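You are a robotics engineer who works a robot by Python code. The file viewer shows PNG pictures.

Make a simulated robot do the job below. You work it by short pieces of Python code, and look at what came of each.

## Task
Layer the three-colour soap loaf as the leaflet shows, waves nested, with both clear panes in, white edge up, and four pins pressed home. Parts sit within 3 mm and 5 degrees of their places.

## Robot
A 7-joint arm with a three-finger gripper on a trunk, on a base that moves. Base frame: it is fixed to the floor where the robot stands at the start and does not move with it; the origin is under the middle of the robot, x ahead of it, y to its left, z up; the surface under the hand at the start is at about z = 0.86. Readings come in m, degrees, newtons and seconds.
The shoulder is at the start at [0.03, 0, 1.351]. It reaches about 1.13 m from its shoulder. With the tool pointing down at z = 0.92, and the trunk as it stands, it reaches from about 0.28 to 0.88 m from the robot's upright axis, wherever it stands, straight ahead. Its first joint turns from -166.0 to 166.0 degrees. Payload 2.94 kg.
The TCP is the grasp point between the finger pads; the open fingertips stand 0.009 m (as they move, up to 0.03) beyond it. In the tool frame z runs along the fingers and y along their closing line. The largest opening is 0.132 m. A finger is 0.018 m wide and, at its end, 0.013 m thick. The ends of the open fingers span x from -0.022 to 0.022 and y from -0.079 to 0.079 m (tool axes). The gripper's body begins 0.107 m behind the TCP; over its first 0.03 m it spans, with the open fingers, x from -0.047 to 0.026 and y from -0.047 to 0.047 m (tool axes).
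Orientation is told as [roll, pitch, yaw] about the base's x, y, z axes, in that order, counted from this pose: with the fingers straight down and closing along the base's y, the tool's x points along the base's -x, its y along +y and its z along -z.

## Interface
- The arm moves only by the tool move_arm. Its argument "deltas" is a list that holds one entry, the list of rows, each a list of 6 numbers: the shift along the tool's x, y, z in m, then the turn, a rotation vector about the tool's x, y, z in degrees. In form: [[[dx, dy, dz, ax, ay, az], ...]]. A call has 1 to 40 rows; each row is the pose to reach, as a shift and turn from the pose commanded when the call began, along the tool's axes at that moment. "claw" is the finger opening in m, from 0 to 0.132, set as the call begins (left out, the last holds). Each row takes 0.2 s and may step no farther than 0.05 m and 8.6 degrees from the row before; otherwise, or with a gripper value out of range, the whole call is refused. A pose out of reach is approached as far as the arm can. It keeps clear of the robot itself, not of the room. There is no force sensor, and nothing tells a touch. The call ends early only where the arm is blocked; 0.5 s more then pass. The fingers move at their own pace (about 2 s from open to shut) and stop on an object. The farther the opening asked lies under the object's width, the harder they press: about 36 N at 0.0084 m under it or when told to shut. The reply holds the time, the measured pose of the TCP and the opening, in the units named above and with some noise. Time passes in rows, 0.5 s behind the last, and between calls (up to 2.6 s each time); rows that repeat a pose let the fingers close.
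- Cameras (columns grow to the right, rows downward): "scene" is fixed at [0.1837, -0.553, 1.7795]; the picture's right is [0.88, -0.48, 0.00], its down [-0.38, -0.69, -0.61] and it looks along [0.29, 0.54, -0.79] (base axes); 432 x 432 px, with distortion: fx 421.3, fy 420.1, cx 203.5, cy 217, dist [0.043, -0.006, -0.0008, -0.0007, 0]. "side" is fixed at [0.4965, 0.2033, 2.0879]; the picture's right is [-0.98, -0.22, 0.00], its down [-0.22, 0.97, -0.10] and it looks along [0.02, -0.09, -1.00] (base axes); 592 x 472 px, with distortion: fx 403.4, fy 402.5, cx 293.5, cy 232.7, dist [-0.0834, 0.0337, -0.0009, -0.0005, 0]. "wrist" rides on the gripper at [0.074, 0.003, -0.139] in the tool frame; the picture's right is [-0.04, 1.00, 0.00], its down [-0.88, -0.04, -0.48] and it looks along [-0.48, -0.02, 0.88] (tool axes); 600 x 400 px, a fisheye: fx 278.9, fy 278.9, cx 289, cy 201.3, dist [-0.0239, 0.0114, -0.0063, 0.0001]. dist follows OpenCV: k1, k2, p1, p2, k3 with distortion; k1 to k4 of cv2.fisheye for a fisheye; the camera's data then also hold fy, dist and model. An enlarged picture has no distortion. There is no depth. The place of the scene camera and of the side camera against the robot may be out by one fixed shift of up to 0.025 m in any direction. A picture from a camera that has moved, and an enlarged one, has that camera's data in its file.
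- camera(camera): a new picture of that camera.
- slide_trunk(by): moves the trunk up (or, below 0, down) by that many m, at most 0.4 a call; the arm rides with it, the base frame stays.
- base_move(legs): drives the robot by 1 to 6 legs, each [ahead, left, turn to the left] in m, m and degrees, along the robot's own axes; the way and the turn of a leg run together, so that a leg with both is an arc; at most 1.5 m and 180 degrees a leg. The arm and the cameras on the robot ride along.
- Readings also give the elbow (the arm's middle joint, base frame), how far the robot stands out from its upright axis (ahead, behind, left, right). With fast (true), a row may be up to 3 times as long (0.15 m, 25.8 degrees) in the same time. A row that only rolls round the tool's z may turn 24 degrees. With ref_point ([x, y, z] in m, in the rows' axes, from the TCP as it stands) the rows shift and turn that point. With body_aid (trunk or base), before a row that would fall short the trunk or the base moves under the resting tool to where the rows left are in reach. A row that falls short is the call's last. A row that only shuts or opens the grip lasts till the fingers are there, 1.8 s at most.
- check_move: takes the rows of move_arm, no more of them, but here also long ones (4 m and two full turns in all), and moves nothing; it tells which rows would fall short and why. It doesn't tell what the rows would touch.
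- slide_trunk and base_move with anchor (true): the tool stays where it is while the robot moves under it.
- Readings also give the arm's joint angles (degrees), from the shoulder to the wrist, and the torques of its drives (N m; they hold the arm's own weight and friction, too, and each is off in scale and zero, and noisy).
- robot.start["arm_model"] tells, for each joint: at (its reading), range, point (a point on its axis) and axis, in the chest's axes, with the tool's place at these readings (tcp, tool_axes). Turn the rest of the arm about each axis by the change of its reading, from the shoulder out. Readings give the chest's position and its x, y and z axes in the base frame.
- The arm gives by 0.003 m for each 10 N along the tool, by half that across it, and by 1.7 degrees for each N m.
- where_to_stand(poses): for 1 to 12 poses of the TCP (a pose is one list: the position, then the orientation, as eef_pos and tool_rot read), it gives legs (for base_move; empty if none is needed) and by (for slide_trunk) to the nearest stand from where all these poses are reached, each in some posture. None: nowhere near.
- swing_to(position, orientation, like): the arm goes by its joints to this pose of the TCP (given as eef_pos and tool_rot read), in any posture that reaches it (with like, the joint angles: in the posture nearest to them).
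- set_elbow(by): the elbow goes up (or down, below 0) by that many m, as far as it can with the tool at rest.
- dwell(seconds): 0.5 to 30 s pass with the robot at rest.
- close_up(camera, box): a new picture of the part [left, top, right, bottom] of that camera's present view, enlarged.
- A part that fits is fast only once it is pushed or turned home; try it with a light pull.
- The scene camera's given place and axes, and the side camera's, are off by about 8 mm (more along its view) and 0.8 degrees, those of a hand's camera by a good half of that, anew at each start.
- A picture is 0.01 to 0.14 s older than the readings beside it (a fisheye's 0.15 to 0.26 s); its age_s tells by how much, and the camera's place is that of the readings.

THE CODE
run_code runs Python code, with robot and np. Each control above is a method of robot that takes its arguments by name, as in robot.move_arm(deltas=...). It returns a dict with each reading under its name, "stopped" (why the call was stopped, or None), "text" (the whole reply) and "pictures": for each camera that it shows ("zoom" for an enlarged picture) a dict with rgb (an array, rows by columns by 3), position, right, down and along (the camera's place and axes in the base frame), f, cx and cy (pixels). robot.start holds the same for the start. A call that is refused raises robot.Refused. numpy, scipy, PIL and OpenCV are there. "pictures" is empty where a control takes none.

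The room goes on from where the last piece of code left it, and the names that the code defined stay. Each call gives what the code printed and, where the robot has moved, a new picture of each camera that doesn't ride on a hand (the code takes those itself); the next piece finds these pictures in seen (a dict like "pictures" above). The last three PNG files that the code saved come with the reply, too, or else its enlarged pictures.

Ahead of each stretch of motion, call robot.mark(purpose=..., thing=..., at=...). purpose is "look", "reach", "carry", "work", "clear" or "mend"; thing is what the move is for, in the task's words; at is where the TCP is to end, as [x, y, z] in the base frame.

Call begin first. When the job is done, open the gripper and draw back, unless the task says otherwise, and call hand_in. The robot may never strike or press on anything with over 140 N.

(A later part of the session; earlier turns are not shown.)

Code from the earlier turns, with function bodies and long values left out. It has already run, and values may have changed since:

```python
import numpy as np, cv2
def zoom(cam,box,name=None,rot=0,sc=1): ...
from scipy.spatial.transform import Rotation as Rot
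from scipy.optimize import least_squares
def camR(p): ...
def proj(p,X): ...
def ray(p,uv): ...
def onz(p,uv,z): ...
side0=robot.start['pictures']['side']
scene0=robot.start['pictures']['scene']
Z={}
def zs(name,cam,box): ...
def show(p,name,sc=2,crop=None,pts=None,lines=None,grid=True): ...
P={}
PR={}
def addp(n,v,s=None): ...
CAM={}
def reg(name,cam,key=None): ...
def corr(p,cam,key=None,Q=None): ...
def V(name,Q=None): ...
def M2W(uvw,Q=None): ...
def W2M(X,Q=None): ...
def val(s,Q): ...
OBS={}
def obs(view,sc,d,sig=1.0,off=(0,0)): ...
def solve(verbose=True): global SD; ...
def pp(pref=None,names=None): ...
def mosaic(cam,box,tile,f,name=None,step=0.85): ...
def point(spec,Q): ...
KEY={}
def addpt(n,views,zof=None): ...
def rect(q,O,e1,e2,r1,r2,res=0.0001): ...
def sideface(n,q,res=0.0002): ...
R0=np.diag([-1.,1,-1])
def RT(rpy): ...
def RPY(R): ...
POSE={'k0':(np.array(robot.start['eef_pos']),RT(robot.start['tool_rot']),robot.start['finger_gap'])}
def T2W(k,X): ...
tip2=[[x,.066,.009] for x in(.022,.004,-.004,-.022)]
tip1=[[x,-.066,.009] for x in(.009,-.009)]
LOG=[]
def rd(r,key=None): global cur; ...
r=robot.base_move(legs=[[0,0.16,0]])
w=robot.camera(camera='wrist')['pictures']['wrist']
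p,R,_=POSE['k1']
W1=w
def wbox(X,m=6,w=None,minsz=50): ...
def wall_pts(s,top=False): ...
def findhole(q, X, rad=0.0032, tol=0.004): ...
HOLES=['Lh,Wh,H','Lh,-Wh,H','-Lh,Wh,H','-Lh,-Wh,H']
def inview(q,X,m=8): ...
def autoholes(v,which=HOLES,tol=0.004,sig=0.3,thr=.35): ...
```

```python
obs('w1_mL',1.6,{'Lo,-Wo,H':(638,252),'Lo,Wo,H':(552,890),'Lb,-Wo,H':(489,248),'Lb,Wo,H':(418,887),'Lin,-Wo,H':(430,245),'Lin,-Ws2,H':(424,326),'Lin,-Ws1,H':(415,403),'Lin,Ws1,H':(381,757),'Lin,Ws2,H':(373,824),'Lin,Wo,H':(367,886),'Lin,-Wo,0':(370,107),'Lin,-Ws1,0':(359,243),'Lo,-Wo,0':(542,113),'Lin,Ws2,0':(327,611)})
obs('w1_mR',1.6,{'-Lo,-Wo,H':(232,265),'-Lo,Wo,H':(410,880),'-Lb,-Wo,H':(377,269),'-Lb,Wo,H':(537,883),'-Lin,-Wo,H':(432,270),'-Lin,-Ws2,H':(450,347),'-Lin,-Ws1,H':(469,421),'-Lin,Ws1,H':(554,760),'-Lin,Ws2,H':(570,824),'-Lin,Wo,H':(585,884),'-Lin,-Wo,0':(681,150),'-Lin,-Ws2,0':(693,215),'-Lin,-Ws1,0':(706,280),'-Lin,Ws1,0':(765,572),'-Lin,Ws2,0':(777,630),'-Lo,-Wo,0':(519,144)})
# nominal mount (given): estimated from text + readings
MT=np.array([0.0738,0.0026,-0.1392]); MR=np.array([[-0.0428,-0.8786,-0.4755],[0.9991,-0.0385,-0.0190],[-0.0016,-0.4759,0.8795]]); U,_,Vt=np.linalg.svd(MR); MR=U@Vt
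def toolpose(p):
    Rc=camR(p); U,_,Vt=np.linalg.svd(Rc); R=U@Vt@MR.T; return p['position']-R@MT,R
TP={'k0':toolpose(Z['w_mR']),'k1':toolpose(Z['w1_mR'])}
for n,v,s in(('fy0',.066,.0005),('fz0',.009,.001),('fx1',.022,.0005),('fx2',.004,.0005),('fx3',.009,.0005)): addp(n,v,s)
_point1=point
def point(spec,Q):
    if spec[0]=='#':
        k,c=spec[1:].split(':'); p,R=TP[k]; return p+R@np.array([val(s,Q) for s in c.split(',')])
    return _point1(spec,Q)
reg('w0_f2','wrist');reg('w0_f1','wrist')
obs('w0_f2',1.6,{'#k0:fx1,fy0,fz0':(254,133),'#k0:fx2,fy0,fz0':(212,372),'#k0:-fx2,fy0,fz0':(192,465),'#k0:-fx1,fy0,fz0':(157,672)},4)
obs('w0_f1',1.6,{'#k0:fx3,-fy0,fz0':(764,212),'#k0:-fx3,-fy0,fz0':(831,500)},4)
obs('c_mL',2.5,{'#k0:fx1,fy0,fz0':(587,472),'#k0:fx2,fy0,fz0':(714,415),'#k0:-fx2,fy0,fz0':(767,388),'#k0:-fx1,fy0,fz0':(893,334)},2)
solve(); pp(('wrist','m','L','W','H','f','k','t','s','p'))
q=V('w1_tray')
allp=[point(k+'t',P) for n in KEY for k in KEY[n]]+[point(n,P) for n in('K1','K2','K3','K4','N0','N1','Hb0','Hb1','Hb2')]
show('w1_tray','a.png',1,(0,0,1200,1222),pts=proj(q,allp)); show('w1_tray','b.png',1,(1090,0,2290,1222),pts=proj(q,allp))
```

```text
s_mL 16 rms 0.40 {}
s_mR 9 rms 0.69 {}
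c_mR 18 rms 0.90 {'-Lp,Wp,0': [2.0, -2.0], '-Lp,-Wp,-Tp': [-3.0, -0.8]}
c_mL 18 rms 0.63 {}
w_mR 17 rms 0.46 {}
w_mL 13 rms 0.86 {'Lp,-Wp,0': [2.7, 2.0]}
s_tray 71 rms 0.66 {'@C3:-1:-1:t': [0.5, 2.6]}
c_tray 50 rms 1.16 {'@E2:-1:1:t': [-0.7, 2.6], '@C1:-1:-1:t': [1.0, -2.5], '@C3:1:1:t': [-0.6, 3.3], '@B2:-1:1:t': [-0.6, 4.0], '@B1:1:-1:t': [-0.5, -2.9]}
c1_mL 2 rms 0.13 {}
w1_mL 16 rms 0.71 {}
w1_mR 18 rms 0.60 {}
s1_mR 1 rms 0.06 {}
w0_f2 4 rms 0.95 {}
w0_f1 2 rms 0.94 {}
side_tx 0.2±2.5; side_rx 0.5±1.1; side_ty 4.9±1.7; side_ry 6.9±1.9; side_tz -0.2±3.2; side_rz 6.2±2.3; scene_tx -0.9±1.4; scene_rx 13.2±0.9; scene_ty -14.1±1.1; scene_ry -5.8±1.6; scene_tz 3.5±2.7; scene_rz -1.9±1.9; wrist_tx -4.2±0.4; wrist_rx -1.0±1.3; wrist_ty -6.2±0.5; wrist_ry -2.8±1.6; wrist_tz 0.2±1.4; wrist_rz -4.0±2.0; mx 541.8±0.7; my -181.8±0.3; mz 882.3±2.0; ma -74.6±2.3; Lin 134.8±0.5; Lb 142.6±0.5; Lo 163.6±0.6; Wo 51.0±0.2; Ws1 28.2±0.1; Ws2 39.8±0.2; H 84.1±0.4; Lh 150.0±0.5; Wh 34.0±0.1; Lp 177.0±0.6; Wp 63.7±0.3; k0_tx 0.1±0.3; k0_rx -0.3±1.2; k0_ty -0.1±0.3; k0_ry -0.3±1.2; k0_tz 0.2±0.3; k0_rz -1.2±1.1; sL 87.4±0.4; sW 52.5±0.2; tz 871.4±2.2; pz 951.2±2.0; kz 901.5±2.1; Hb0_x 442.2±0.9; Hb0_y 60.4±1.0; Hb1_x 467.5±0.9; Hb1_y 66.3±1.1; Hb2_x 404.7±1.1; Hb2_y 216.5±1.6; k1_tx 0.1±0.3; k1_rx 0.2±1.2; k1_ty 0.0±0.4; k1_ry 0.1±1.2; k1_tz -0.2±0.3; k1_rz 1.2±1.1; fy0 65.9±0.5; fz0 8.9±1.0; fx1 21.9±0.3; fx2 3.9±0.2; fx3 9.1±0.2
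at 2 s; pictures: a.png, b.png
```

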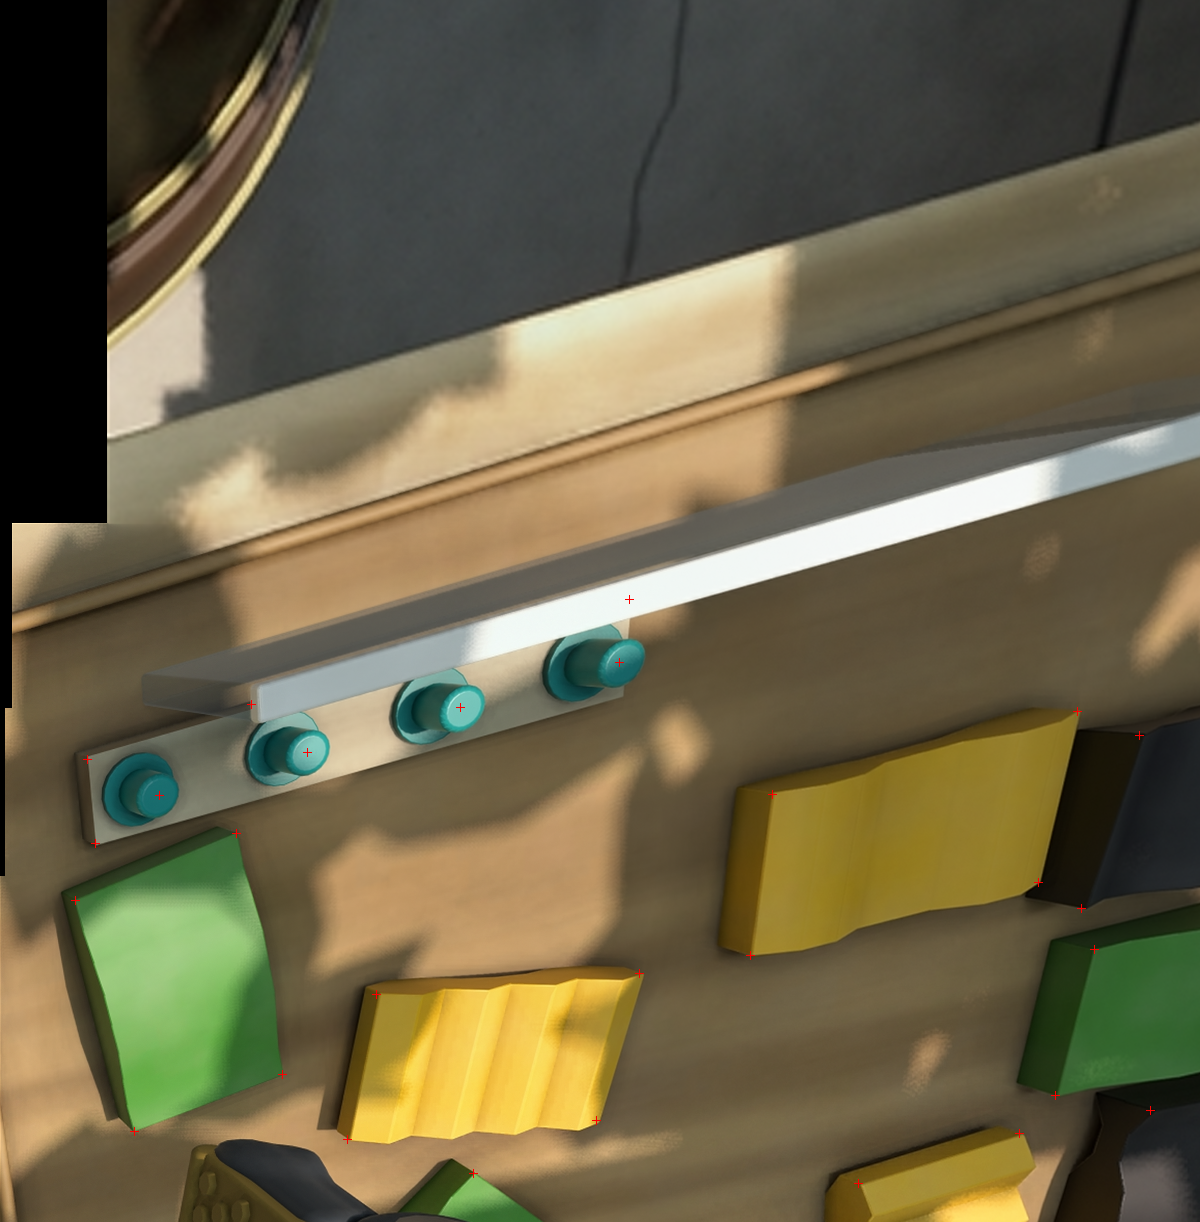

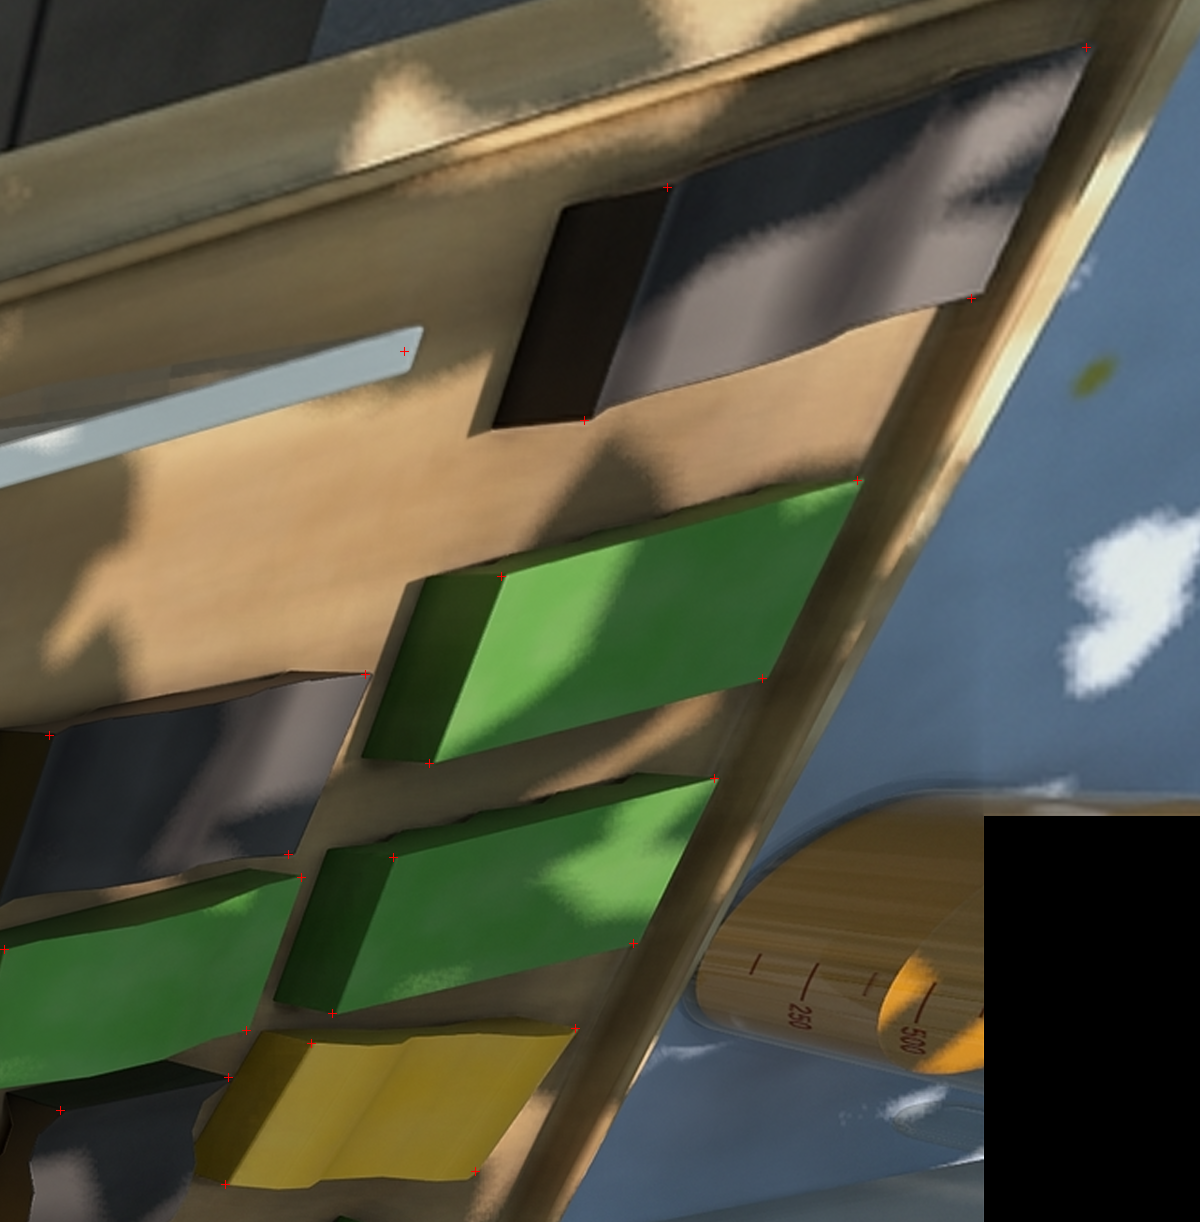

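```python
def nearest_obs(v,uvs,specs,sig=1.5,off=(0,0),sc=1):
    q=V(v); pr=proj(q,[point(s,P) for s in specs])
    for u in uvs:
        u=(np.array(u,float)+.5)/sc-.5+off; i=np.argmin(np.linalg.norm(pr-u,axis=1)); OBS.setdefault(v,{})[specs[i]]=(u,sig)
SP=[k+s for n in KEY for k in KEY[n] for s in 'tb']
nearest_obs('w1_tray',[(76,900),(237,831),(283,1074),(134,1132),(62,892),(377,994),(643,974),(596,1121),(347,1140),(772,795),(751,955),(1080,712),(1039,882),(739,787),(719,947),(1094,950),(1056,1096),(1051,940),(1017,1084),(1084,909)],SP,2)
nearest_obs('w1_tray',[(673,187),(592,420),(1093,44),(982,293),(492,429),(561,211),(503,576),(432,763),(863,480),(765,679),(425,578),(361,757),(719,778),(636,944),(334,1015),(395,857),(328,850),(274,1000),(303,876),(372,674),(579,1028),(311,1043),(226,1185)],SP,3,off=(1090,0))
obs('w1_tray',1,{'N0':(258,703),'N1':(1505,349)},2); obs('w1_tray',1,{'K1':(158.5,795),'K2':(307.5,752),'K3':(461,707.5),'K4':(620,662.5),'Hb1':(95,846),'Hb0':(88,758)},1.5)
for n in('N0','N1'): OBS['c_tray'].pop(n)
solve(); pp(('wrist','m','L','W','H','h','t','s','p','k'))
for k in('k0','k1'): print(k,TP[k][0],RPY(TP[k][1]),POSE[k][0],RPY(POSE[k][1]))
def rectpoly(c,th,a0,a1,b0,b1):
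    e1=np.array([np.cos(th),np.sin(th)]); e2=np.array([-e1[1],e1[0]])
    return np.array([c+a*e1+b*e2 for a,b in((a0,b0),(a1,b0),(a1,b1),(a0,b1))])
def slabpoly(n): return rectpoly(np.array([P[n+'_x'],P[n+'_y']]),P[n+'_a'],-P['sL']/2,P['sL']/2,-P['sW']/2,P['sW']/2)
def pdist(A,B):
    def dens(A): return np.vstack([np.linspace(A[i],A[(i+1)%len(A)],60) for i in range(len(A))])
    a=np.float32(A*1000); b=np.float32(B*1000)
    return min(min(-cv2.pointPolygonTest(b,tuple(map(float,x)),True) for x in dens(a)),min(-cv2.pointPolygonTest(a,tuple(map(float,x)),True) for x in dens(b)))
q=V('s_tray'); OB={}
for i,(x,y) in enumerate([(143,453),(191,453),(233,453),(141,823),(190,823),(232,823)]): OB[f'post{i}']=onz(q,[(x-10,y-24),(x+10,y-24),(x+10,y+24),(x-10,y+24)],P['tz']+.02)[:,:2]
rim=onz(q,[(75,54),(948,37),(978,1226),(64,1245)],P['tz']+.008)[:,:2]
for i in range(4):
    a,b=rim[i],rim[(i+1)%4]; n=(a+b)/2-rim.mean(0); n=n/np.linalg.norm(n)*.006; OB[f'rim{i}']=np.array([a,b,b+n,a+n])
OB['holder']=onz(q,[(819,117),(873,116),(881,438),(825,439)],P['bz'])[:,:2]
for a in 'NF':
    p0=np.array([P[a+'0_x'],P[a+'0_y']]);p1=np.array([P[a+'1_x'],P[a+'1_y']]); d=p1-p0
    OB['pane'+a]=rectpoly((p0+p1)/2,np.arctan2(d[1],d[0]),-.141,.141,-.005,.005)
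def fingers(c,yaw,gap,th=.013):
    a=np.radians(yaw)   # e1 = -tool x, e2 = tool y
    return [rectpoly(c,a,-.022,.022,gap/2,gap/2+th),rectpoly(c,a,-.009,.009,-gap/2-th,-gap/2)]
def clear(n,yaw,gap,gone,shift=(0,0)):
    c=np.array([P[n+'_x'],P[n+'_y']])+shift; ob={**OB,**{m:slabpoly(m) for m in KEY if m!=n and m not in gone}}
    return [min((round(pdist(f,o),1),k) for k,o in ob.items() if np.linalg.norm(o-c,axis=1).min()<.7) for f in fingers(c,yaw,gap)]
wrap=lambda a:(a+180)%360-180
order=['A3','A1','A2','B2','B1','B3','C1','C2','C3','D2','D3','D1','E3','E2','E1']
for i,n in enumerate(order):
    a=np.degrees(P[n+'_a']); print(n,np.round([P[n+'_x'],P[n+'_y']],4))
    for y,g in((a,.060),(a+180,.060),(a+90,.095),(a-90,.095)): print('   yaw %.1f gap %.3f'%(wrap(y),g),clear(n,y,g,order[:i]))
```

```text
s_mL 16 rms 0.41 {}
s_mR 9 rms 0.69 {}
c_mR 18 rms 0.91 {'-Lp,Wp,0': [2.1, -2.0], '-Lp,-Wp,-Tp': [-2.9, -0.8]}
c_mL 18 rms 0.62 {}
w_mR 17 rms 0.46 {}
w_mL 13 rms 0.85 {'Lp,-Wp,0': [2.7, 2.0]}
s_tray 71 rms 0.66 {'@C3:-1:-1:t': [0.3, 2.6]}
c_tray 48 rms 1.28 {'@E1:-1:1:b': [2.0, 1.8], '@E2:-1:1:b': [1.8, 2.7], '@C1:-1:-1:t': [1.0, -3.3], '@C1:-1:1:t': [-1.3, -2.2], '@C3:1:1:t': [-1.1, 2.8], '@C3:-1:-1:t': [2.6, -1.4], '@B2:-1:1:t': [-0.7, 4.0], '@B2:-1:1:b': [0.1, 2.8], '@B1:1:-1:t': [-0.6, -2.8]}
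c1_mL 2 rms 0.11 {}
w1_mL 16 rms 0.70 {}
w1_mR 18 rms 0.61 {}
s1_mR 1 rms 0.04 {}
w0_f2 4 rms 0.96 {}
w0_f1 2 rms 0.92 {}
w1_tray 51 rms 1.05 {'@C3:1:-1:t': [-2.4, 2.8], '@C3:-1:1:b': [3.3, -2.1], '@E3:-1:1:b': [3.2, -0.3]}
side_tx 0.6±2.3; side_rx 0.7±1.1; side_ty 4.9±1.6; side_ry 6.7±1.8; side_tz 0.4±3.1; side_rz 6.2±2.3; scene_tx -0.7±1.3; scene_rx 13.6±0.8; scene_ty -13.8±1.0; scene_ry -5.9±1.6; scene_tz 3.9±2.5; scene_rz -1.7±1.9; wrist_tx -4.1±0.3; wrist_rx -1.2±1.3; wrist_ty -6.2±0.5; wrist_ry -2.9±1.6; wrist_tz 0.1±1.4; wrist_rz -3.8±2.0; mx 541.7±0.7; my -181.8±0.3; mz 882.7±1.8; ma -74.7±2.3; Lin 134.7±0.4; Lb 142.5±0.5; Lo 163.5±0.5; Wo 51.0±0.2; Ws1 28.2±0.1; Ws2 39.8±0.1; H 84.0±0.3; Lh 149.9±0.5; Wh 34.0±0.1; Lp 176.8±0.6; Wp 63.7±0.3; k0_tx 0.1±0.3; k0_rx -0.2±1.1; k0_ty -0.1±0.3; k0_ry -0.2±1.2; k0_tz 0.2±0.3; k0_rz -1.1±1.1; sL 87.4±0.3; sW 52.5±0.2; tz 871.2±1.9; hA 14.2±0.4; hB 14.2±0.4; hC 20.2±0.4; hD 13.2±0.8; hE 17.0±0.3; pz 952.8±1.8; kz 902.0±1.9; Hb0_x 441.9±0.9; Hb0_y 60.3±0.9; Hb1_x 467.7±0.9; Hb1_y 66.1±0.9; Hb2_x 404.7±1.1; Hb2_y 216.2±1.4; k1_tx 0.1±0.3; k1_rx 0.1±1.1; k1_ty 0.0±0.4; k1_ry -0.0±1.2; k1_tz -0.2±0.3; k1_rz 1.2±1.1
k0 [ 0.4771 -0.2455  1.192 ] [0.0031 0.0731 0.0651] [ 0.4767 -0.2452  1.192 ] [0.  0.1 0. ]
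k1 [ 0.4767 -0.0896  1.1931] [-0.003   0.1374 -0.2439] [ 0.4769 -0.0875  1.1929] [ 0.   0.1 -0.1]
A3 [0.5313 0.4522]
   yaw 103.1 gap 0.060 [(-4.3, 'C1'), (-4.8, 'C2')]
   yaw -76.9 gap 0.060 [(-5.1, 'C2'), (-3.3, 'C1')]
   yaw -166.9 gap 0.095 [(17.0, 'D3'), (6.1, 'E2')]
   yaw 13.1 gap 0.095 [(6.1, 'E2'), (30.0, 'D3')]
A1 [0.5159 0.1015]
   yaw -159.0 gap 0.060 [(17.2, 'rim0'), (26.4, 'D2')]
   yaw 21.0 gap 0.060 [(19.0, 'D2'), (18.9, 'rim0')]
   yaw -69.0 gap 0.095 [(26.4, 'D2'), (-6.3, 'holder')]
   yaw 111.0 gap 0.095 [(-8.1, 'holder'), (38.7, 'D2')]
A2 [0.6385 0.2158]
   yaw 145.7 gap 0.060 [(23.9, 'D2'), (22.5, 'B1')]
   yaw -34.3 gap 0.060 [(16.5, 'B1'), (34.4, 'D2')]
   yaw -124.3 gap 0.095 [(23.8, 'D1'), (13.2, 'D2')]
   yaw 55.7 gap 0.095 [(5.4, 'D2'), (26.3, 'D1')]
B2 [0.477  0.3263]
   yaw 103.2 gap 0.060 [(38.9, 'C1'), (44.9, 'C1')]
   yaw -76.8 gap 0.060 [(31.9, 'C1'), (51.2, 'C1')]
   yaw -166.8 gap 0.095 [(17.4, 'D2'), (-4.3, 'C1')]
   yaw 13.2 gap 0.095 [(-5.4, 'C1'), (22.4, 'D2')]
B1 [0.6769 0.3229]
   yaw -150.7 gap 0.060 [(-6.4, 'post2'), (18.1, 'D3')]
   yaw 29.3 gap 0.060 [(15.8, 'D3'), (3.5, 'post2')]
   yaw -60.7 gap 0.095 [(14.3, 'paneF'), (61.7, 'D3')]
   yaw 119.3 gap 0.095 [(48.9, 'D3'), (17.9, 'paneF')]
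B3 [0.5783 0.5698]
   yaw 91.1 gap 0.060 [(-0.2, 'E2'), (18.5, 'E1')]
   yaw -88.9 gap 0.060 [(8.0, 'E1'), (2.5, 'E2')]
   yaw -178.9 gap 0.095 [(4.7, 'C2'), (11.5, 'rim2')]
   yaw 1.1 gap 0.095 [(8.8, 'rim2'), (6.9, 'C2')]
C1 [0.468  0.4265]
   yaw 98.6 gap 0.060 [(51.7, 'E3'), (62.2, 'C2')]
   yaw -81.4 gap 0.060 [(58.3, 'E2'), (64.7, 'E3')]
   yaw -171.4 gap 0.095 [(88.8, 'D3'), (16.1, 'E3')]
   yaw 8.6 gap 0.095 [(15.0, 'E3'), (101.6, 'D3')]
C2 [0.6096 0.4798]
   yaw -168.9 gap 0.060 [(10.2, 'D3'), (51.2, 'E2')]
   yaw 11.1 gap 0.060 [(38.7, 'E2'), (12.0, 'D3')]
   yaw -78.9 gap 0.095 [(-4.2, 'post5'), (46.3, 'E2')]
   yaw 101.1 gap 0.095 [(33.3, 'E2'), (8.8, 'post5')]
C3 [0.3362 0.5214]
   yaw 105.7 gap 0.060 [(-3.0, 'rim1'), (22.8, 'E3')]
   yaw -74.3 gap 0.060 [(22.2, 'E3'), (-2.5, 'rim1')]
   yaw -164.3 gap 0.095 [(21.1, 'rim1'), (3.6, 'rim2')]
   yaw 15.7 gap 0.095 [(3.0, 'rim2'), (34.1, 'rim1')]
D2 [0.5452 0.2132]
   yaw 92.1 gap 0.060 [(62.0, 'holder'), (132.7, 'D1')]
   yaw -87.9 gap 0.060 [(125.0, 'D3'), (64.5, 'holder')]
   yaw -177.9 gap 0.095 [(75.4, 'holder'), (98.8, 'D3')]
   yaw 2.1 gap 0.095 [(93.0, 'D3'), (88.2, 'holder')]
D3 [0.6309 0.4004]
   yaw -161.0 gap 0.060 [(72.3, 'post5'), (46.3, 'post5')]
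   yaw 19.0 gap 0.060 [(33.3, 'post5'), (79.1, 'post5')]
   yaw -71.0 gap 0.095 [(11.4, 'post5'), (105.8, 'post5')]
   yaw 109.0 gap 0.095 [(103.5, 'post5'), (24.3, 'post5')]
D1 [0.7644 0.1607]
   yaw -177.2 gap 0.060 [(16.8, 'rim0'), (46.2, 'paneF')]
   yaw 2.8 gap 0.060 [(33.5, 'rim3'), (19.1, 'rim0')]
   yaw -87.2 gap 0.095 [(-0.6, 'rim3'), (62.9, 'rim0')]
   yaw 92.8 gap 0.095 [(50.1, 'rim0'), (1.7, 'rim3')]
E3 [0.4265 0.5408]
   yaw 103.2 gap 0.060 [(44.2, 'rim2'), (12.4, 'E2')]
   yaw -76.8 gap 0.060 [(12.3, 'E2'), (57.2, 'rim2')]
   yaw -166.8 gap 0.095 [(33.5, 'E2'), (5.6, 'rim2')]
   yaw 13.2 gap 0.095 [(5.6, 'rim2'), (46.4, 'E2')]
E2 [0.506  0.5595]
   yaw 103.1 gap 0.060 [(43.9, 'rim2'), (57.1, 'rim2')]
   yaw -76.9 gap 0.060 [(44.1, 'rim2'), (56.9, 'rim2')]
   yaw -166.9 gap 0.095 [(113.5, 'rim2'), (5.5, 'rim2')]
   yaw 13.1 gap 0.095 [(5.5, 'rim2'), (113.5, 'rim2')]
E1 [0.6776 0.5964]
   yaw 147.2 gap 0.060 [(44.3, 'paneF'), (11.4, 'rim3')]
   yaw -32.8 gap 0.060 [(2.3, 'rim3'), (57.3, 'paneF')]
   yaw -122.8 gap 0.095 [(-6.4, 'rim3'), (19.5, 'rim2')]
   yaw 57.2 gap 0.095 [(10.5, 'rim2'), (-0.1, 'rim3')]
at 2 s; pictures: none, as the robot has not moved
```

```python
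def RY(yaw): return RT([0,0,yaw])
def smooth_path(pts,rad=0.04,n=30):
    pts=[np.array(p,float) for p in pts]; out=[pts[0]]; rad=np.broadcast_to(rad,len(pts))
    for i in range(1,len(pts)-1):
        a,b,c=pts[i-1:i+2]; la,lc=np.linalg.norm(a-b),np.linalg.norm(c-b)
        ra=min(rad[i],la*(.5 if i>1 else .95)); rc=min(rad[i],lc*(.5 if i<len(pts)-2 else .95))
        s=b+(a-b)/la*ra; e=b+(c-b)/lc*rc
        out+=list(np.linspace(out[-1],s,n)[1:]); t=np.linspace(0,1,n)[1:,None]; out+=list((1-t)**2*s+2*t*(1-t)*b+t*t*e)
    out+=list(np.linspace(out[-1],pts[-1],n)[1:]); return np.array(out)
def plan(p0,R0_,pts,R1,rad=0.05,v=0.045,w=8.0,v0=0.012,v1=0.008,acc=0.012,turn=(0.0,1.0),dyaw=None):
    X=smooth_path([p0]+list(pts),rad); s=np.r_[0,np.cumsum(np.linalg.norm(np.diff(X,axis=0),axis=1))]; keep=np.r_[True,np.diff(s)>1e-9]; X=X[keep]; s=s[keep]; L=s[-1]
    rv=Rot.from_matrix(R1@R0_.T).as_rotvec(); ang=np.degrees(np.linalg.norm(rv))
    a,b=(turn[0]*L,turn[1]*L) if max(turn)<=1 and min(turn)>=0 else turn
    ss=np.linspace(0,L,1500); u=np.clip((ss-a)/(b-a),0,1); e=.2
    fr=np.where(u<e,u*u/(2*e*(1-e)),np.where(u>1-e,1-(1-u)**2/(2*e*(1-e)),(u-e/2)/(1-e)))
    dr=np.abs(np.gradient(fr,ss))*ang
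    vm=np.minimum(v,w/np.maximum(dr,1e-6)); vm[0]=min(vm[0],v0); vm[-1]=min(vm[-1],v1); ds=ss[1]
    for i in range(1,len(ss)): vm[i]=min(vm[i],np.sqrt(vm[i-1]**2+2*acc*ds))
    for i in range(len(ss)-2,-1,-1): vm[i]=min(vm[i],np.sqrt(vm[i+1]**2+2*acc*ds))
    T=np.r_[0,np.cumsum(ds/((vm[1:]+vm[:-1])/2))]; N=max(1,int(np.ceil(T[-1]))); sk=np.interp(np.arange(1,N+1)/N*T[-1],T,ss)
    return [(np.array([np.interp(x,s,X[:,j]) for j in range(3)]),Rot.from_rotvec(rv*np.interp(x,ss,fr)).as_matrix()@R0_) for x in sk]
def rows_of(p0,R0_,poses): return [list(map(float,np.r_[R0_.T@(p-p0),Rot.from_matrix(R0_.T@R).as_rotvec(degrees=True)])) for p,R in poses]
CMD=[(TP['k1'][0]+POSE['k1'][0])/2,RT([0,0.11,-0.17])]
def run(poses,claw=None,key=None):
    global CMD
    assert len(poses)<=40,len(poses)
    kw={} if claw is None else {'claw':float(claw)}
    r=robot.move_arm(deltas=[rows_of(*CMD,poses)],**kw); CMD=[poses[-1][0].copy(),poses[-1][1].copy()]; rd(r,key)
    print('   rows',len(poses),'reading-cmd mm',np.round((np.array(r['eef_pos'])-CMD[0])*1000,1),'deg',np.round(Rot.from_matrix(RT(r['tool_rot'])@CMD[1].T).as_rotvec(degrees=True),2))
    return r
def check(poses):
    r=robot.check_move(deltas=[rows_of(*CMD,poses)]); print(r['text'])
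def snap(key):
    w=robot.camera(camera='wrist')['pictures']['wrist']; Z[key]=w; reg(key,'wrist',key); TP[key]=toolpose(w)
    print('   cam-cmd mm',np.round((TP[key][0]-CMD[0])*1000,1),'deg',np.round(Rot.from_matrix(TP[key][1]@CMD[1].T).as_rotvec(degrees=True),2),'age',w['age_s']); return w
tgt=np.array([P['A3_x'],P['A3_y'],P['tz']+0.075])
ps=plan(*CMD,[tgt+[0,-0.02,0.09],tgt],RY(13.1),rad=0.08,turn=(0,.9)); print(len(ps)); check(ps)
for X,y in(([.678,.596,.90],-32.8),([.764,.161,.90],2.8),([.336,.521,.90],15.7),([.748,.39,.96],103),([.565,-.335,1.0],85.7),([.535,-.27,.91],85.7),([.535,-.27,.91],-94.3),([.393,.217,.96],103)):
    print(X,y); check([(np.array(X)+[0,0,.1],RY(y)),(np.array(X),RY(y))])
```

```text
17
every row is in reach
[0.678, 0.596, 0.9] -32.8
every row is in reach
[0.764, 0.161, 0.9] 2.8
every row is in reach
[0.336, 0.521, 0.9] 15.7
every row is in reach
[0.748, 0.39, 0.96] 103
every row is in reach
[0.565, -0.335, 1.0] 85.7
every row is in reach
[0.535, -0.27, 0.91] 85.7
every row is in reach
[0.535, -0.27, 0.91] -94.3
every row is in reach
[0.393, 0.217, 0.96] 103
every row is in reach
at 2 s; pictures: scene, side
```

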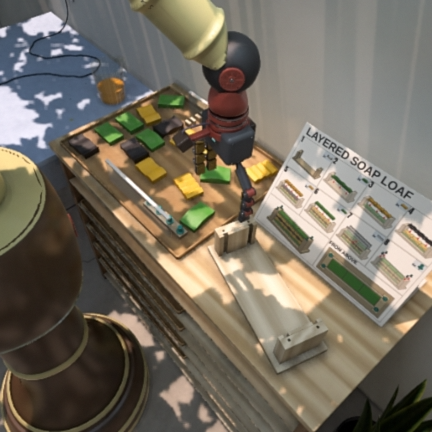

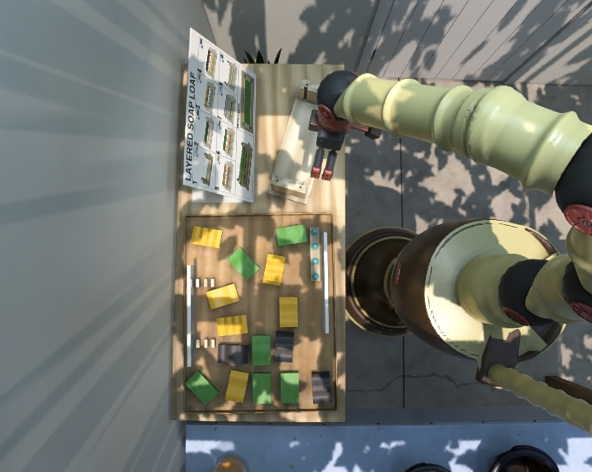

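```python
robot.mark(purpose='reach',thing='green bottom slab',at=[round(P['A3_x'],3),round(P['A3_y'],3),0.897])
r=run(ps,claw=0.096,key='k2'); w=snap('k2')
mosaic('wrist',[150,90,450,300],(100,100),900,'w2'); reg('w2','wrist','k2')
q=V('w2'); allp=[point(k+'t',P) for n in KEY for k in KEY[n]]
show('w2','a.png',1,pts=proj(q,allp)); show(w,'b.png',2)
```

```text
t 6.6 pos [0.5297, 0.4542, 0.9472] rot [0.1, 0.1, 12.9] gap 0.096 stop None j [-30.7, 36.0, 33.1, 85.0, 0.3, 25.7, 17.2]
   rows 17 reading-cmd mm [-1.6  2.   1. ] deg [ 0.07  0.12 -0.2 ]
   cam-cmd mm [-2.2  0.2  3.1] deg [-0.08  0.14 -0.16] age 0.204
at 7 s; pictures: scene, side, a.png, b.png
```

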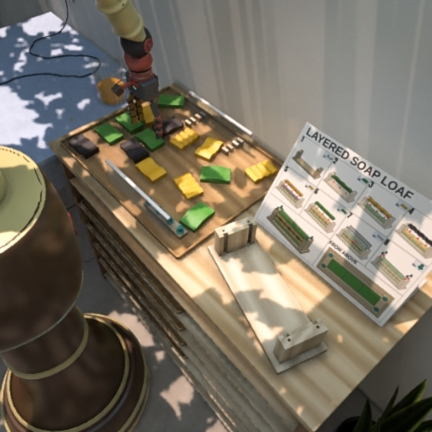

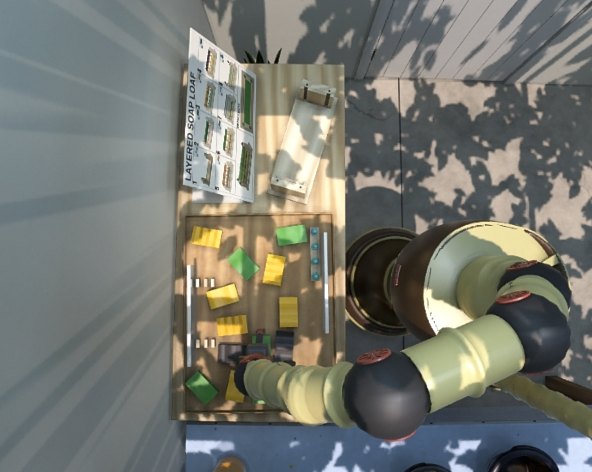

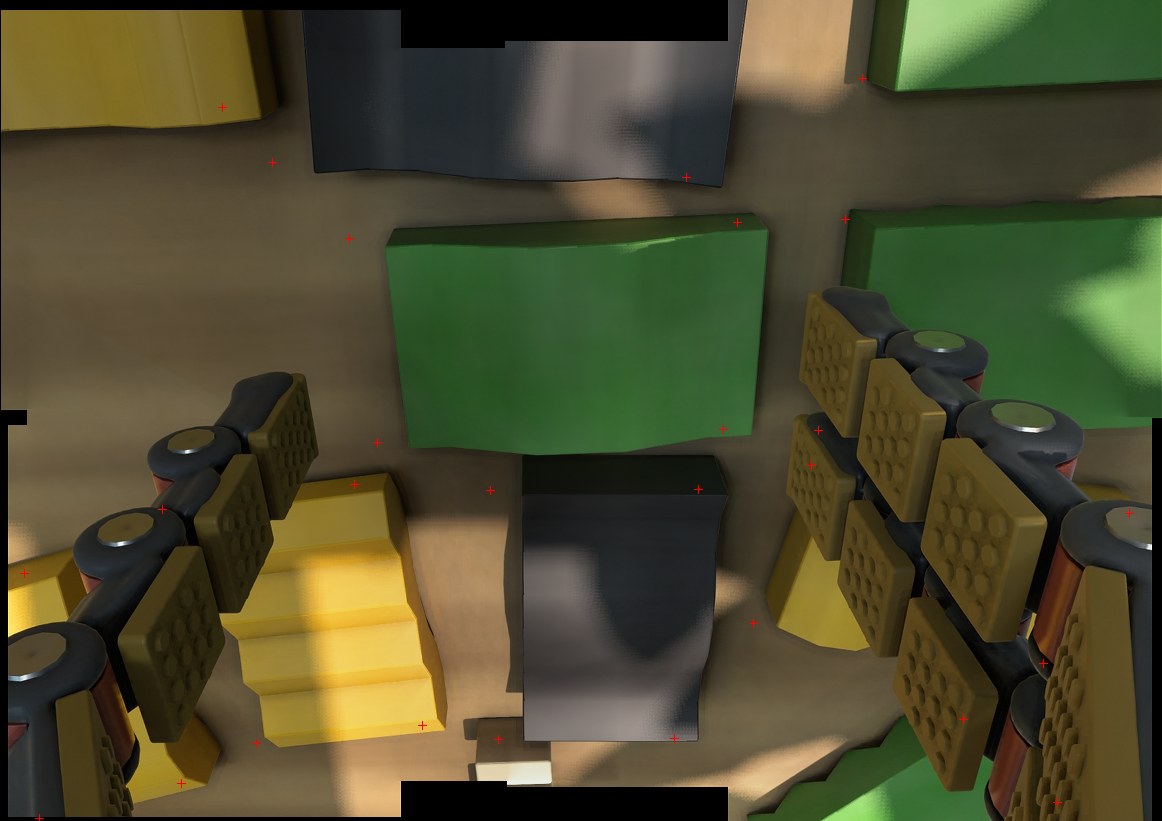

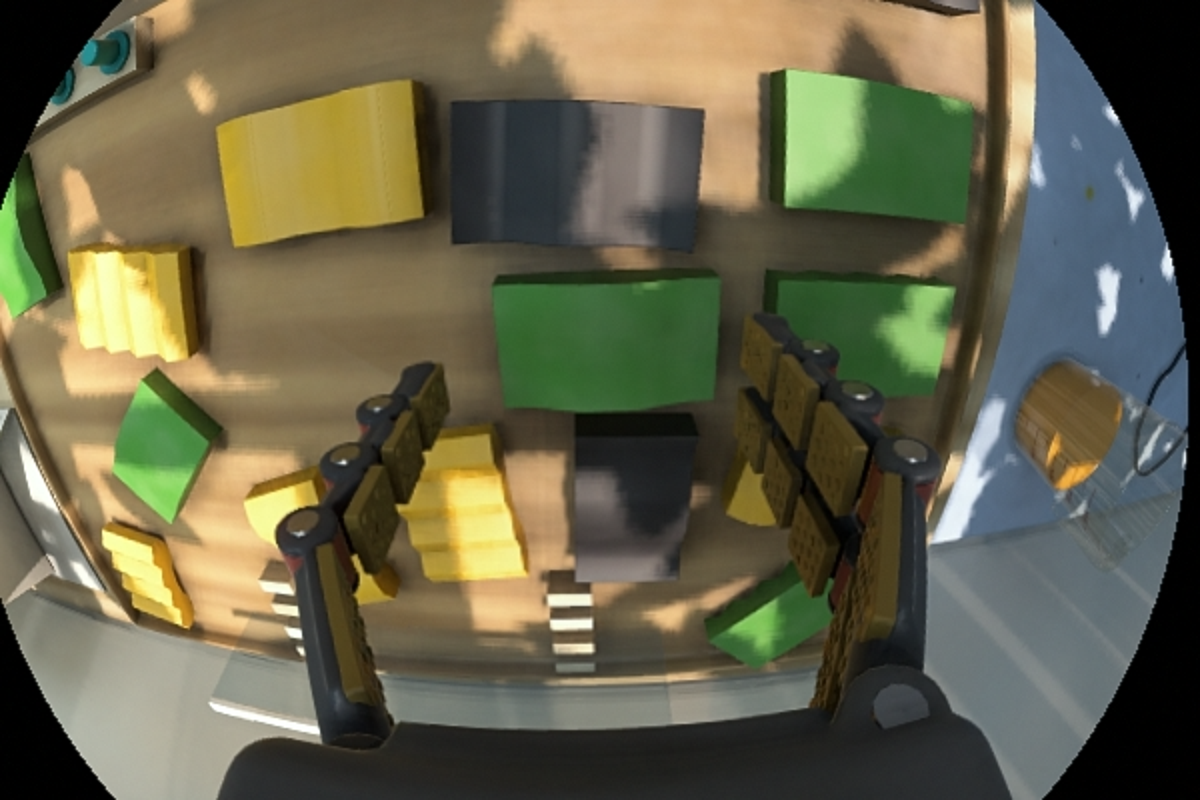

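```python
def tool(k,Q=None):
    Q=Q or P; p,R,_=POSE[k]
    if k+'_tx' not in Q: return p,R
    return p+np.array([Q[f'{k}_t{a}'] for a in 'xyz']),Rot.from_rotvec([Q[f'{k}_r{a}'] for a in 'xyz']).as_matrix()@R
def wcam(p,tp,tR,Q=None):
    Q=Q or P; t=np.array([Q[f'wrist_t{a}'] for a in 'xyz']); r=np.array([Q[f'wrist_r{a}'] for a in 'xyz'])
    q=dict(p); q['position']=tp+tR@(MT+MR@t); q['right'],q['down'],q['along']=(tR@MR@Rot.from_rotvec(r).as_matrix()).T; return q
def V(name,Q=None):
    cam,key=CAM[name]
    if cam=='wrist': return wcam(Z[name],*tool(key,Q),Q)
    return corr(Z[name],cam,None,Q)
def VT(name,Q=None): return wcam(Z[name],np.zeros(3),np.eye(3),Q)   # camera in the tool frame
def point(spec,Q):
    if spec[0]=='#':
        k,c=spec[1:].split(':'); p,R=tool(k,Q); return p+R@np.array([val(s,Q) for s in c.split(',')])
    return _point1(spec,Q)
def setprior(k,st=0.0006,sr=0.0015,wc=0.25):
    d=TP[k][0]-POSE[k][0]; dr=Rot.from_matrix(TP[k][1]@POSE[k][1].T).as_rotvec()
    for i,a in enumerate('xyz'):
        P[f'{k}_t{a}']=wc*d[i]; PR[f'{k}_t{a}']=(wc*d[i],st); P[f'{k}_r{a}']=wc*dr[i]; PR[f'{k}_r{a}']=(wc*dr[i],sr)
for k in('k0','k1','k2'): setprior(k)
CAM['w0_f2']=CAM['w0_f1']=('wrist','k0')
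q=V('w2')
def shifted_obs(v,uvs,specs,shift,sig=1.5,sc=1):
    q=V(v); pr=proj(q,[point(s,P) for s in specs])+shift
    for u in uvs:
        u=(np.array(u,float)+.5)/sc-.5; i=np.argmin(np.linalg.norm(pr-u,axis=1)); OBS.setdefault(v,{})[specs[i]]=(u,sig)
SPt=[k+'t' for n in KEY for k in KEY[n]]
shifted_obs('w2',[(386,247),(768,229),(409,447),(752,434),(314,172),(722,187),(261,119),(896,91),(523,494),(728,494),(524,741),(698,741),(387,474),(445,730),(874,226)],SPt,(33,6),1.2)
shifted_obs('w2',[(393,228),(753,213),(523,456),(716,456),(850,210),(866,77)],[k+'b' for n in KEY for k in KEY[n]],(33,6),1.5)
addp('fy2',.048,.0005); addp('fz2',.02,.02)
obs('w2',1,{'#k2:fx1,fy2,fz2':(807,294),'#k2:fx2,fy2,fz2':(799,377),'#k2:-fx2,fy2,fz2':(794,416),'#k2:-fx1,fy2,fz2':(786,484),'#k2:fx3,-fy2,fz2':(304,374),'#k2:-fx3,-fy2,fz2':(319,452)},2)
solve(); pp(('wrist','m','L','W','H','h','t','s','p','k','f','A'))
```

```text
s_mL 16 rms 0.41 {}
s_mR 9 rms 0.68 {}
c_mR 18 rms 0.91 {'-Lp,Wp,0': [2.1, -2.0], '-Lp,-Wp,-Tp': [-2.9, -0.8]}
c_mL 18 rms 0.64 {}
w_mR 17 rms 0.46 {}
w_mL 13 rms 0.85 {'Lp,-Wp,0': [2.7, 2.0]}
s_tray 71 rms 0.69 {'@C3:-1:-1:t': [0.2, 2.7]}
c_tray 48 rms 1.34 {'@E1:-1:1:b': [2.0, 1.8], '@E2:-1:1:t': [-0.4, 2.5], '@E2:-1:1:b': [1.9, 2.9], '@C1:-1:-1:t': [0.9, -3.7], '@C1:-1:1:t': [-1.4, -2.5], '@C3:1:1:t': [-1.2, 2.9], '@C3:-1:-1:t': [2.6, -1.3], '@B2:-1:1:t': [-0.7, 3.9], '@B2:-1:1:b': [0.1, 3.0], '@B1:1:-1:t': [-0.7, -3.1]}
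c1_mL 2 rms 0.12 {}
w1_mL 16 rms 0.71 {}
w1_mR 18 rms 0.61 {}
s1_mR 1 rms 0.04 {}
w0_f2 4 rms 2.35 {'#k0:fx1,fy0,fz0': [-0.5, 3.6], '#k0:-fx1,fy0,fz0': [-0.6, -4.9]}
w0_f1 2 rms 1.45 {}
w1_tray 51 rms 1.05 {'@C3:1:-1:t': [-2.7, 2.8], '@C3:-1:1:b': [3.5, -2.2], '@E3:-1:1:b': [3.1, -0.2]}
w2 27 rms 2.28 {'@D3:1:-1:t': [-0.7, 14.1], '@D3:-1:-1:t': [1.4, -2.9], '@E3:-1:-1:b': [1.3, 2.4], '#k2:-fx1,fy2,fz2': [-0.3, 5.0]}
side_tx -2.6±2.2; side_rx 0.5±1.1; side_ty 9.4±1.4; side_ry 7.4±1.8; side_tz -10.9±1.6; side_rz 7.2±1.1; scene_tx -2.0±1.1; scene_rx 13.5±0.8; scene_ty -14.0±1.1; scene_ry -5.5±1.0; scene_tz -4.4±1.6; scene_rz -0.8±1.0; wrist_tx -4.1±0.3; wrist_rx -0.5±1.2; wrist_ty -6.1±0.5; wrist_ry -3.4±1.3; wrist_tz -0.4±1.3; wrist_rz -2.9±1.2; mx 543.2±0.7; my -181.0±0.5; mz 876.9±1.5; ma -75.7±1.1; Lin 136.6±0.2; Lb 144.4±0.2; Lo 165.7±0.2; Wo 51.7±0.1; Ws1 28.6±0.1; Ws2 40.4±0.1; H 85.2±0.2; Lh 152.0±0.2; Wh 34.5±0.1; Lp 179.3±0.3; Wp 64.5±0.2; k0_tx 0.3±0.5; k0_rx -0.2±1.1; k0_ty -0.4±0.5; k0_ry -1.1±1.2; k0_tz 0.1±0.4; k0_rz 0.1±0.9; sL 88.6±0.2; sW 53.2±0.1; tz 865.3±1.5; hA 14.4±0.3; hB 14.6±0.4; hC 20.4±0.3; hD 13.4±0.6; hE 17.3±0.3; A1_x 517.4±0.7; A1_y 106.2±0.5; A1_a -2775.4±4.5; A2_x 641.7±0.7; A2_y 222.0±0.6; A2_a 2541.0±5.1; A3_x 533.2±0.7; A3_y 461.7±0.7; A3_a 1800.1±2.6; pz 948.0±1.5; kz 896.5±1.5; Hb0_x 442.3±0.7; Hb0_y 64.5±0.5; Hb1_x 468.4±0.7; Hb1_y 70.4±0.5; Hb2_x 404.7±0.7; Hb2_y 222.6±0.6; k1_tx -0.2±0.4; k1_rx 0.1±1.1; k1_ty 0.0±0.4; k1_ry 0.0±1.1; k1_tz -0.0±0.4; k1_rz -1.2±0.9; fy0 66.1±0.4; fz0 9.0±1.0; fx1 21.6±0.2; fx2 4.0±0.2; fx3 9.0±0.2; k2_tx -0.1±0.6; k2_rx -0.9±1.5; k2_ty -0.7±0.6; k2_ry 1.1±1.4; k2_tz 0.4±0.5; k2_rz 1.0±1.2; fy2 48.2±0.3; fz2 24.2±1.1
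at 7 s; pictures: none, as the robot has not moved
```

```python
OBS['w2'].pop('@D3:1:-1:t')
CMD=list(tool('k2'))
c=np.array([P['A3_x'],P['A3_y'],P['tz']+0.0305]); yaw=np.degrees(P['A3_a'])-90
ps=plan(*CMD,[c+[0,0,.03],c],RY(yaw),rad=.015,v=.02,v0=.008,v1=.003,acc=.005,turn=(0,.5))
r=run(ps,key='k3'); w=snap('k3'); setprior('k3')
mosaic('wrist',[150,90,450,300],(100,100),900,'w3'); reg('w3','wrist','k3')
q=V('w3'); show('w3','a.png',1,pts=proj(q,[point(k+s,P) for k in KEY['A3'] for s in 'tb']))
def zoomat(cam,X,size=None,name=None,sc=2,out=None):
    base=corr(side0 if cam=='side' else scene0,cam); u=proj(base,X)[0]
    w,h=size or ((98,78) if cam=='side' else (72,72)); W,H=(592,472) if cam=='side' else (432,432)
    l=int(np.clip(u[0]-w/2,0,W-w)); t=int(np.clip(u[1]-h/2,0,H-h)); name=name or 'tmp'; zs(name,cam,[l,t,l+w,t+h]); reg(name,cam)
    if out: show(name,out,sc)
    return V(name)
zoomat('scene',c,out='b.png',sc=2.4);
```

```text
t 8.1 pos [0.5336, 0.4612, 0.8962] rot [-0.1, -0.4, 13.5] gap 0.096 stop None j [-31.3, 42.0, 33.8, 80.7, -0.3, 22.8, 17.8]
   rows 5 reading-cmd mm [ 0.4 -0.5  0.4] deg [-0.01 -0.41  0.36]
   cam-cmd mm [ 0.9 -0.6  1.8] deg [-0.07 -0.29  0.28] age 0.226
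at 8 s; pictures: scene, side, a.png, b.png
```

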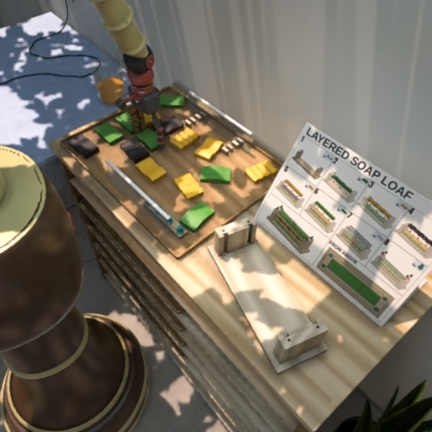

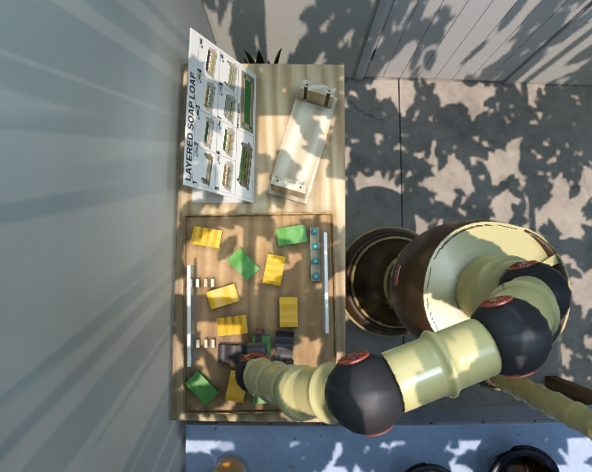

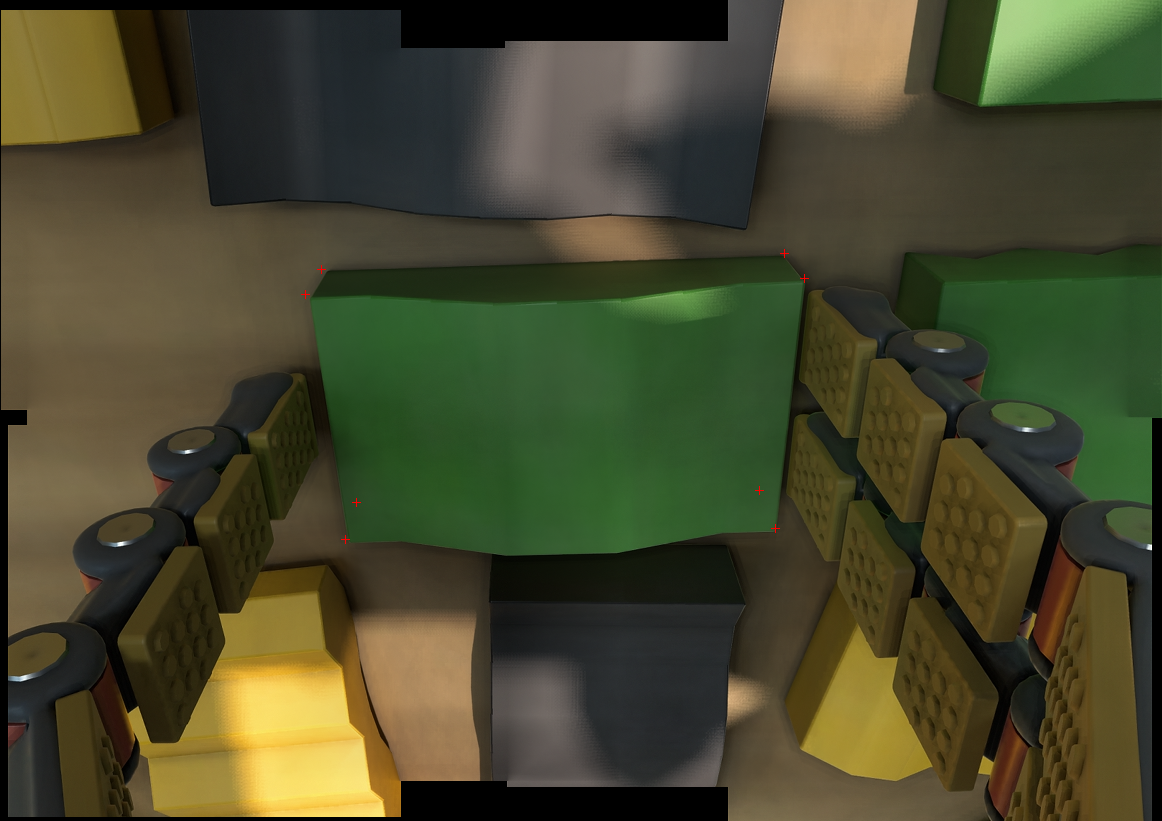

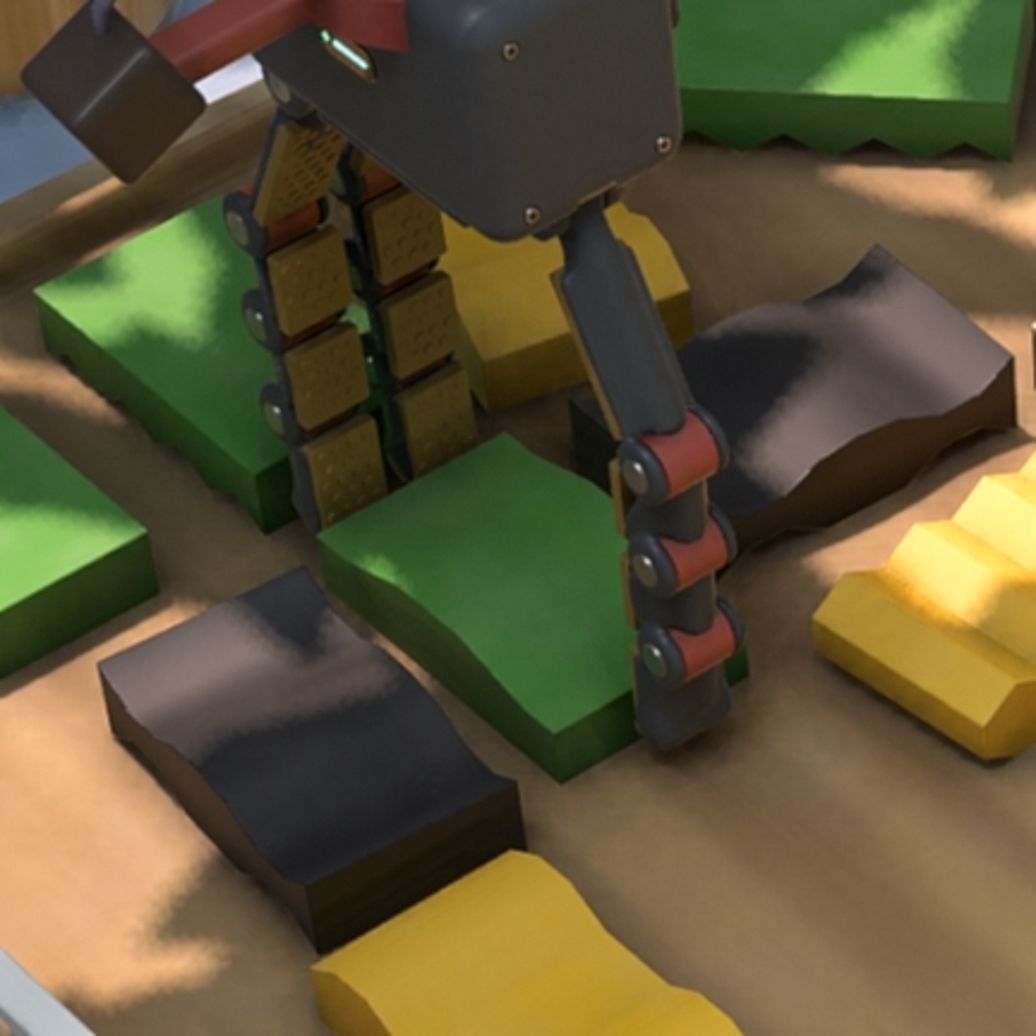

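```python
shifted_obs('w3',[(311,297),(806,280),(348,542),(778,531),(211,206),(747,229),(490,603),(746,604),(140,134),(979,106),(944,281),(322,590)],SPt,(2,2),1.2)
shifted_obs('w3',[(328,271),(785,256),(906,253),(175,117),(935,91),(730,546)],[k+'b' for n in KEY for k in KEY[n]],(2,2),1.5)
solve(False); pp(('wrist','t','s','A3','k2','k3','f'))
def hold(n=1): return [(CMD[0].copy(),CMD[1].copy())]*n
r=run(hold(1),claw=0.0825,key='k4'); w=snap('k4'); setprior('k4')
mosaic('wrist',[150,90,450,300],(100,100),900,'w4'); reg('w4','wrist','k4')
q=V('w4'); show('w4','a.png',1,pts=proj(q,[point(k+s,P) for k in KEY['A3'] for s in 'tb']))
zoomat('scene',c,out='b.png',sc=2.4);
```

```text
side_tx -2.5±2.2; side_rx 0.5±1.0; side_ty 9.6±1.4; side_ry 7.1±1.8; side_tz -11.5±1.5; side_rz 7.7±1.0; scene_tx -2.3±1.1; scene_rx 13.3±0.7; scene_ty -14.1±1.1; scene_ry -5.1±0.9; scene_tz -4.9±1.5; scene_rz -0.5±1.0; wrist_tx -4.0±0.3; wrist_rx -0.3±1.2; wrist_ty -6.1±0.5; wrist_ry -3.7±1.2; wrist_tz -0.4±1.3; wrist_rz -2.5±1.1; sL 88.6±0.1; sW 53.3±0.1; tz 864.6±1.4; A3_x 533.6±0.6; A3_y 462.1±0.5; A3_a 1799.5±2.0; fy0 66.1±0.4; fz0 9.0±1.0; fx1 21.6±0.2; fx2 4.0±0.2; fx3 9.0±0.2; k2_tx 0.2±0.4; k2_rx -0.5±1.4; k2_ty -0.3±0.4; k2_ry 0.7±1.3; k2_tz 0.1±0.4; k2_rz 0.9±1.1; fy2 48.2±0.3; fz2 24.2±1.1; k3_tx -0.2±0.4; k3_rx -0.5±1.4; k3_ty -0.4±0.4; k3_ry 1.3±1.4; k3_tz 0.7±0.4; k3_rz -0.3±1.1
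t 9.5 pos [0.534, 0.4612, 0.8965] rot [-0.2, -0.3, 13.5] gap 0.0888 stop None j [-31.2, 42.1, 33.7, 80.6, -0.3, 23.1, 17.8]
   rows 1 reading-cmd mm [ 0.8 -0.5  0.7] deg [-0.13 -0.34  0.36]
   cam-cmd mm [-0.4  0.2  2.7] deg [-0.1  -0.17  0.37] age 0.204
at 10 s; pictures: scene, side, a.png, b.png
```

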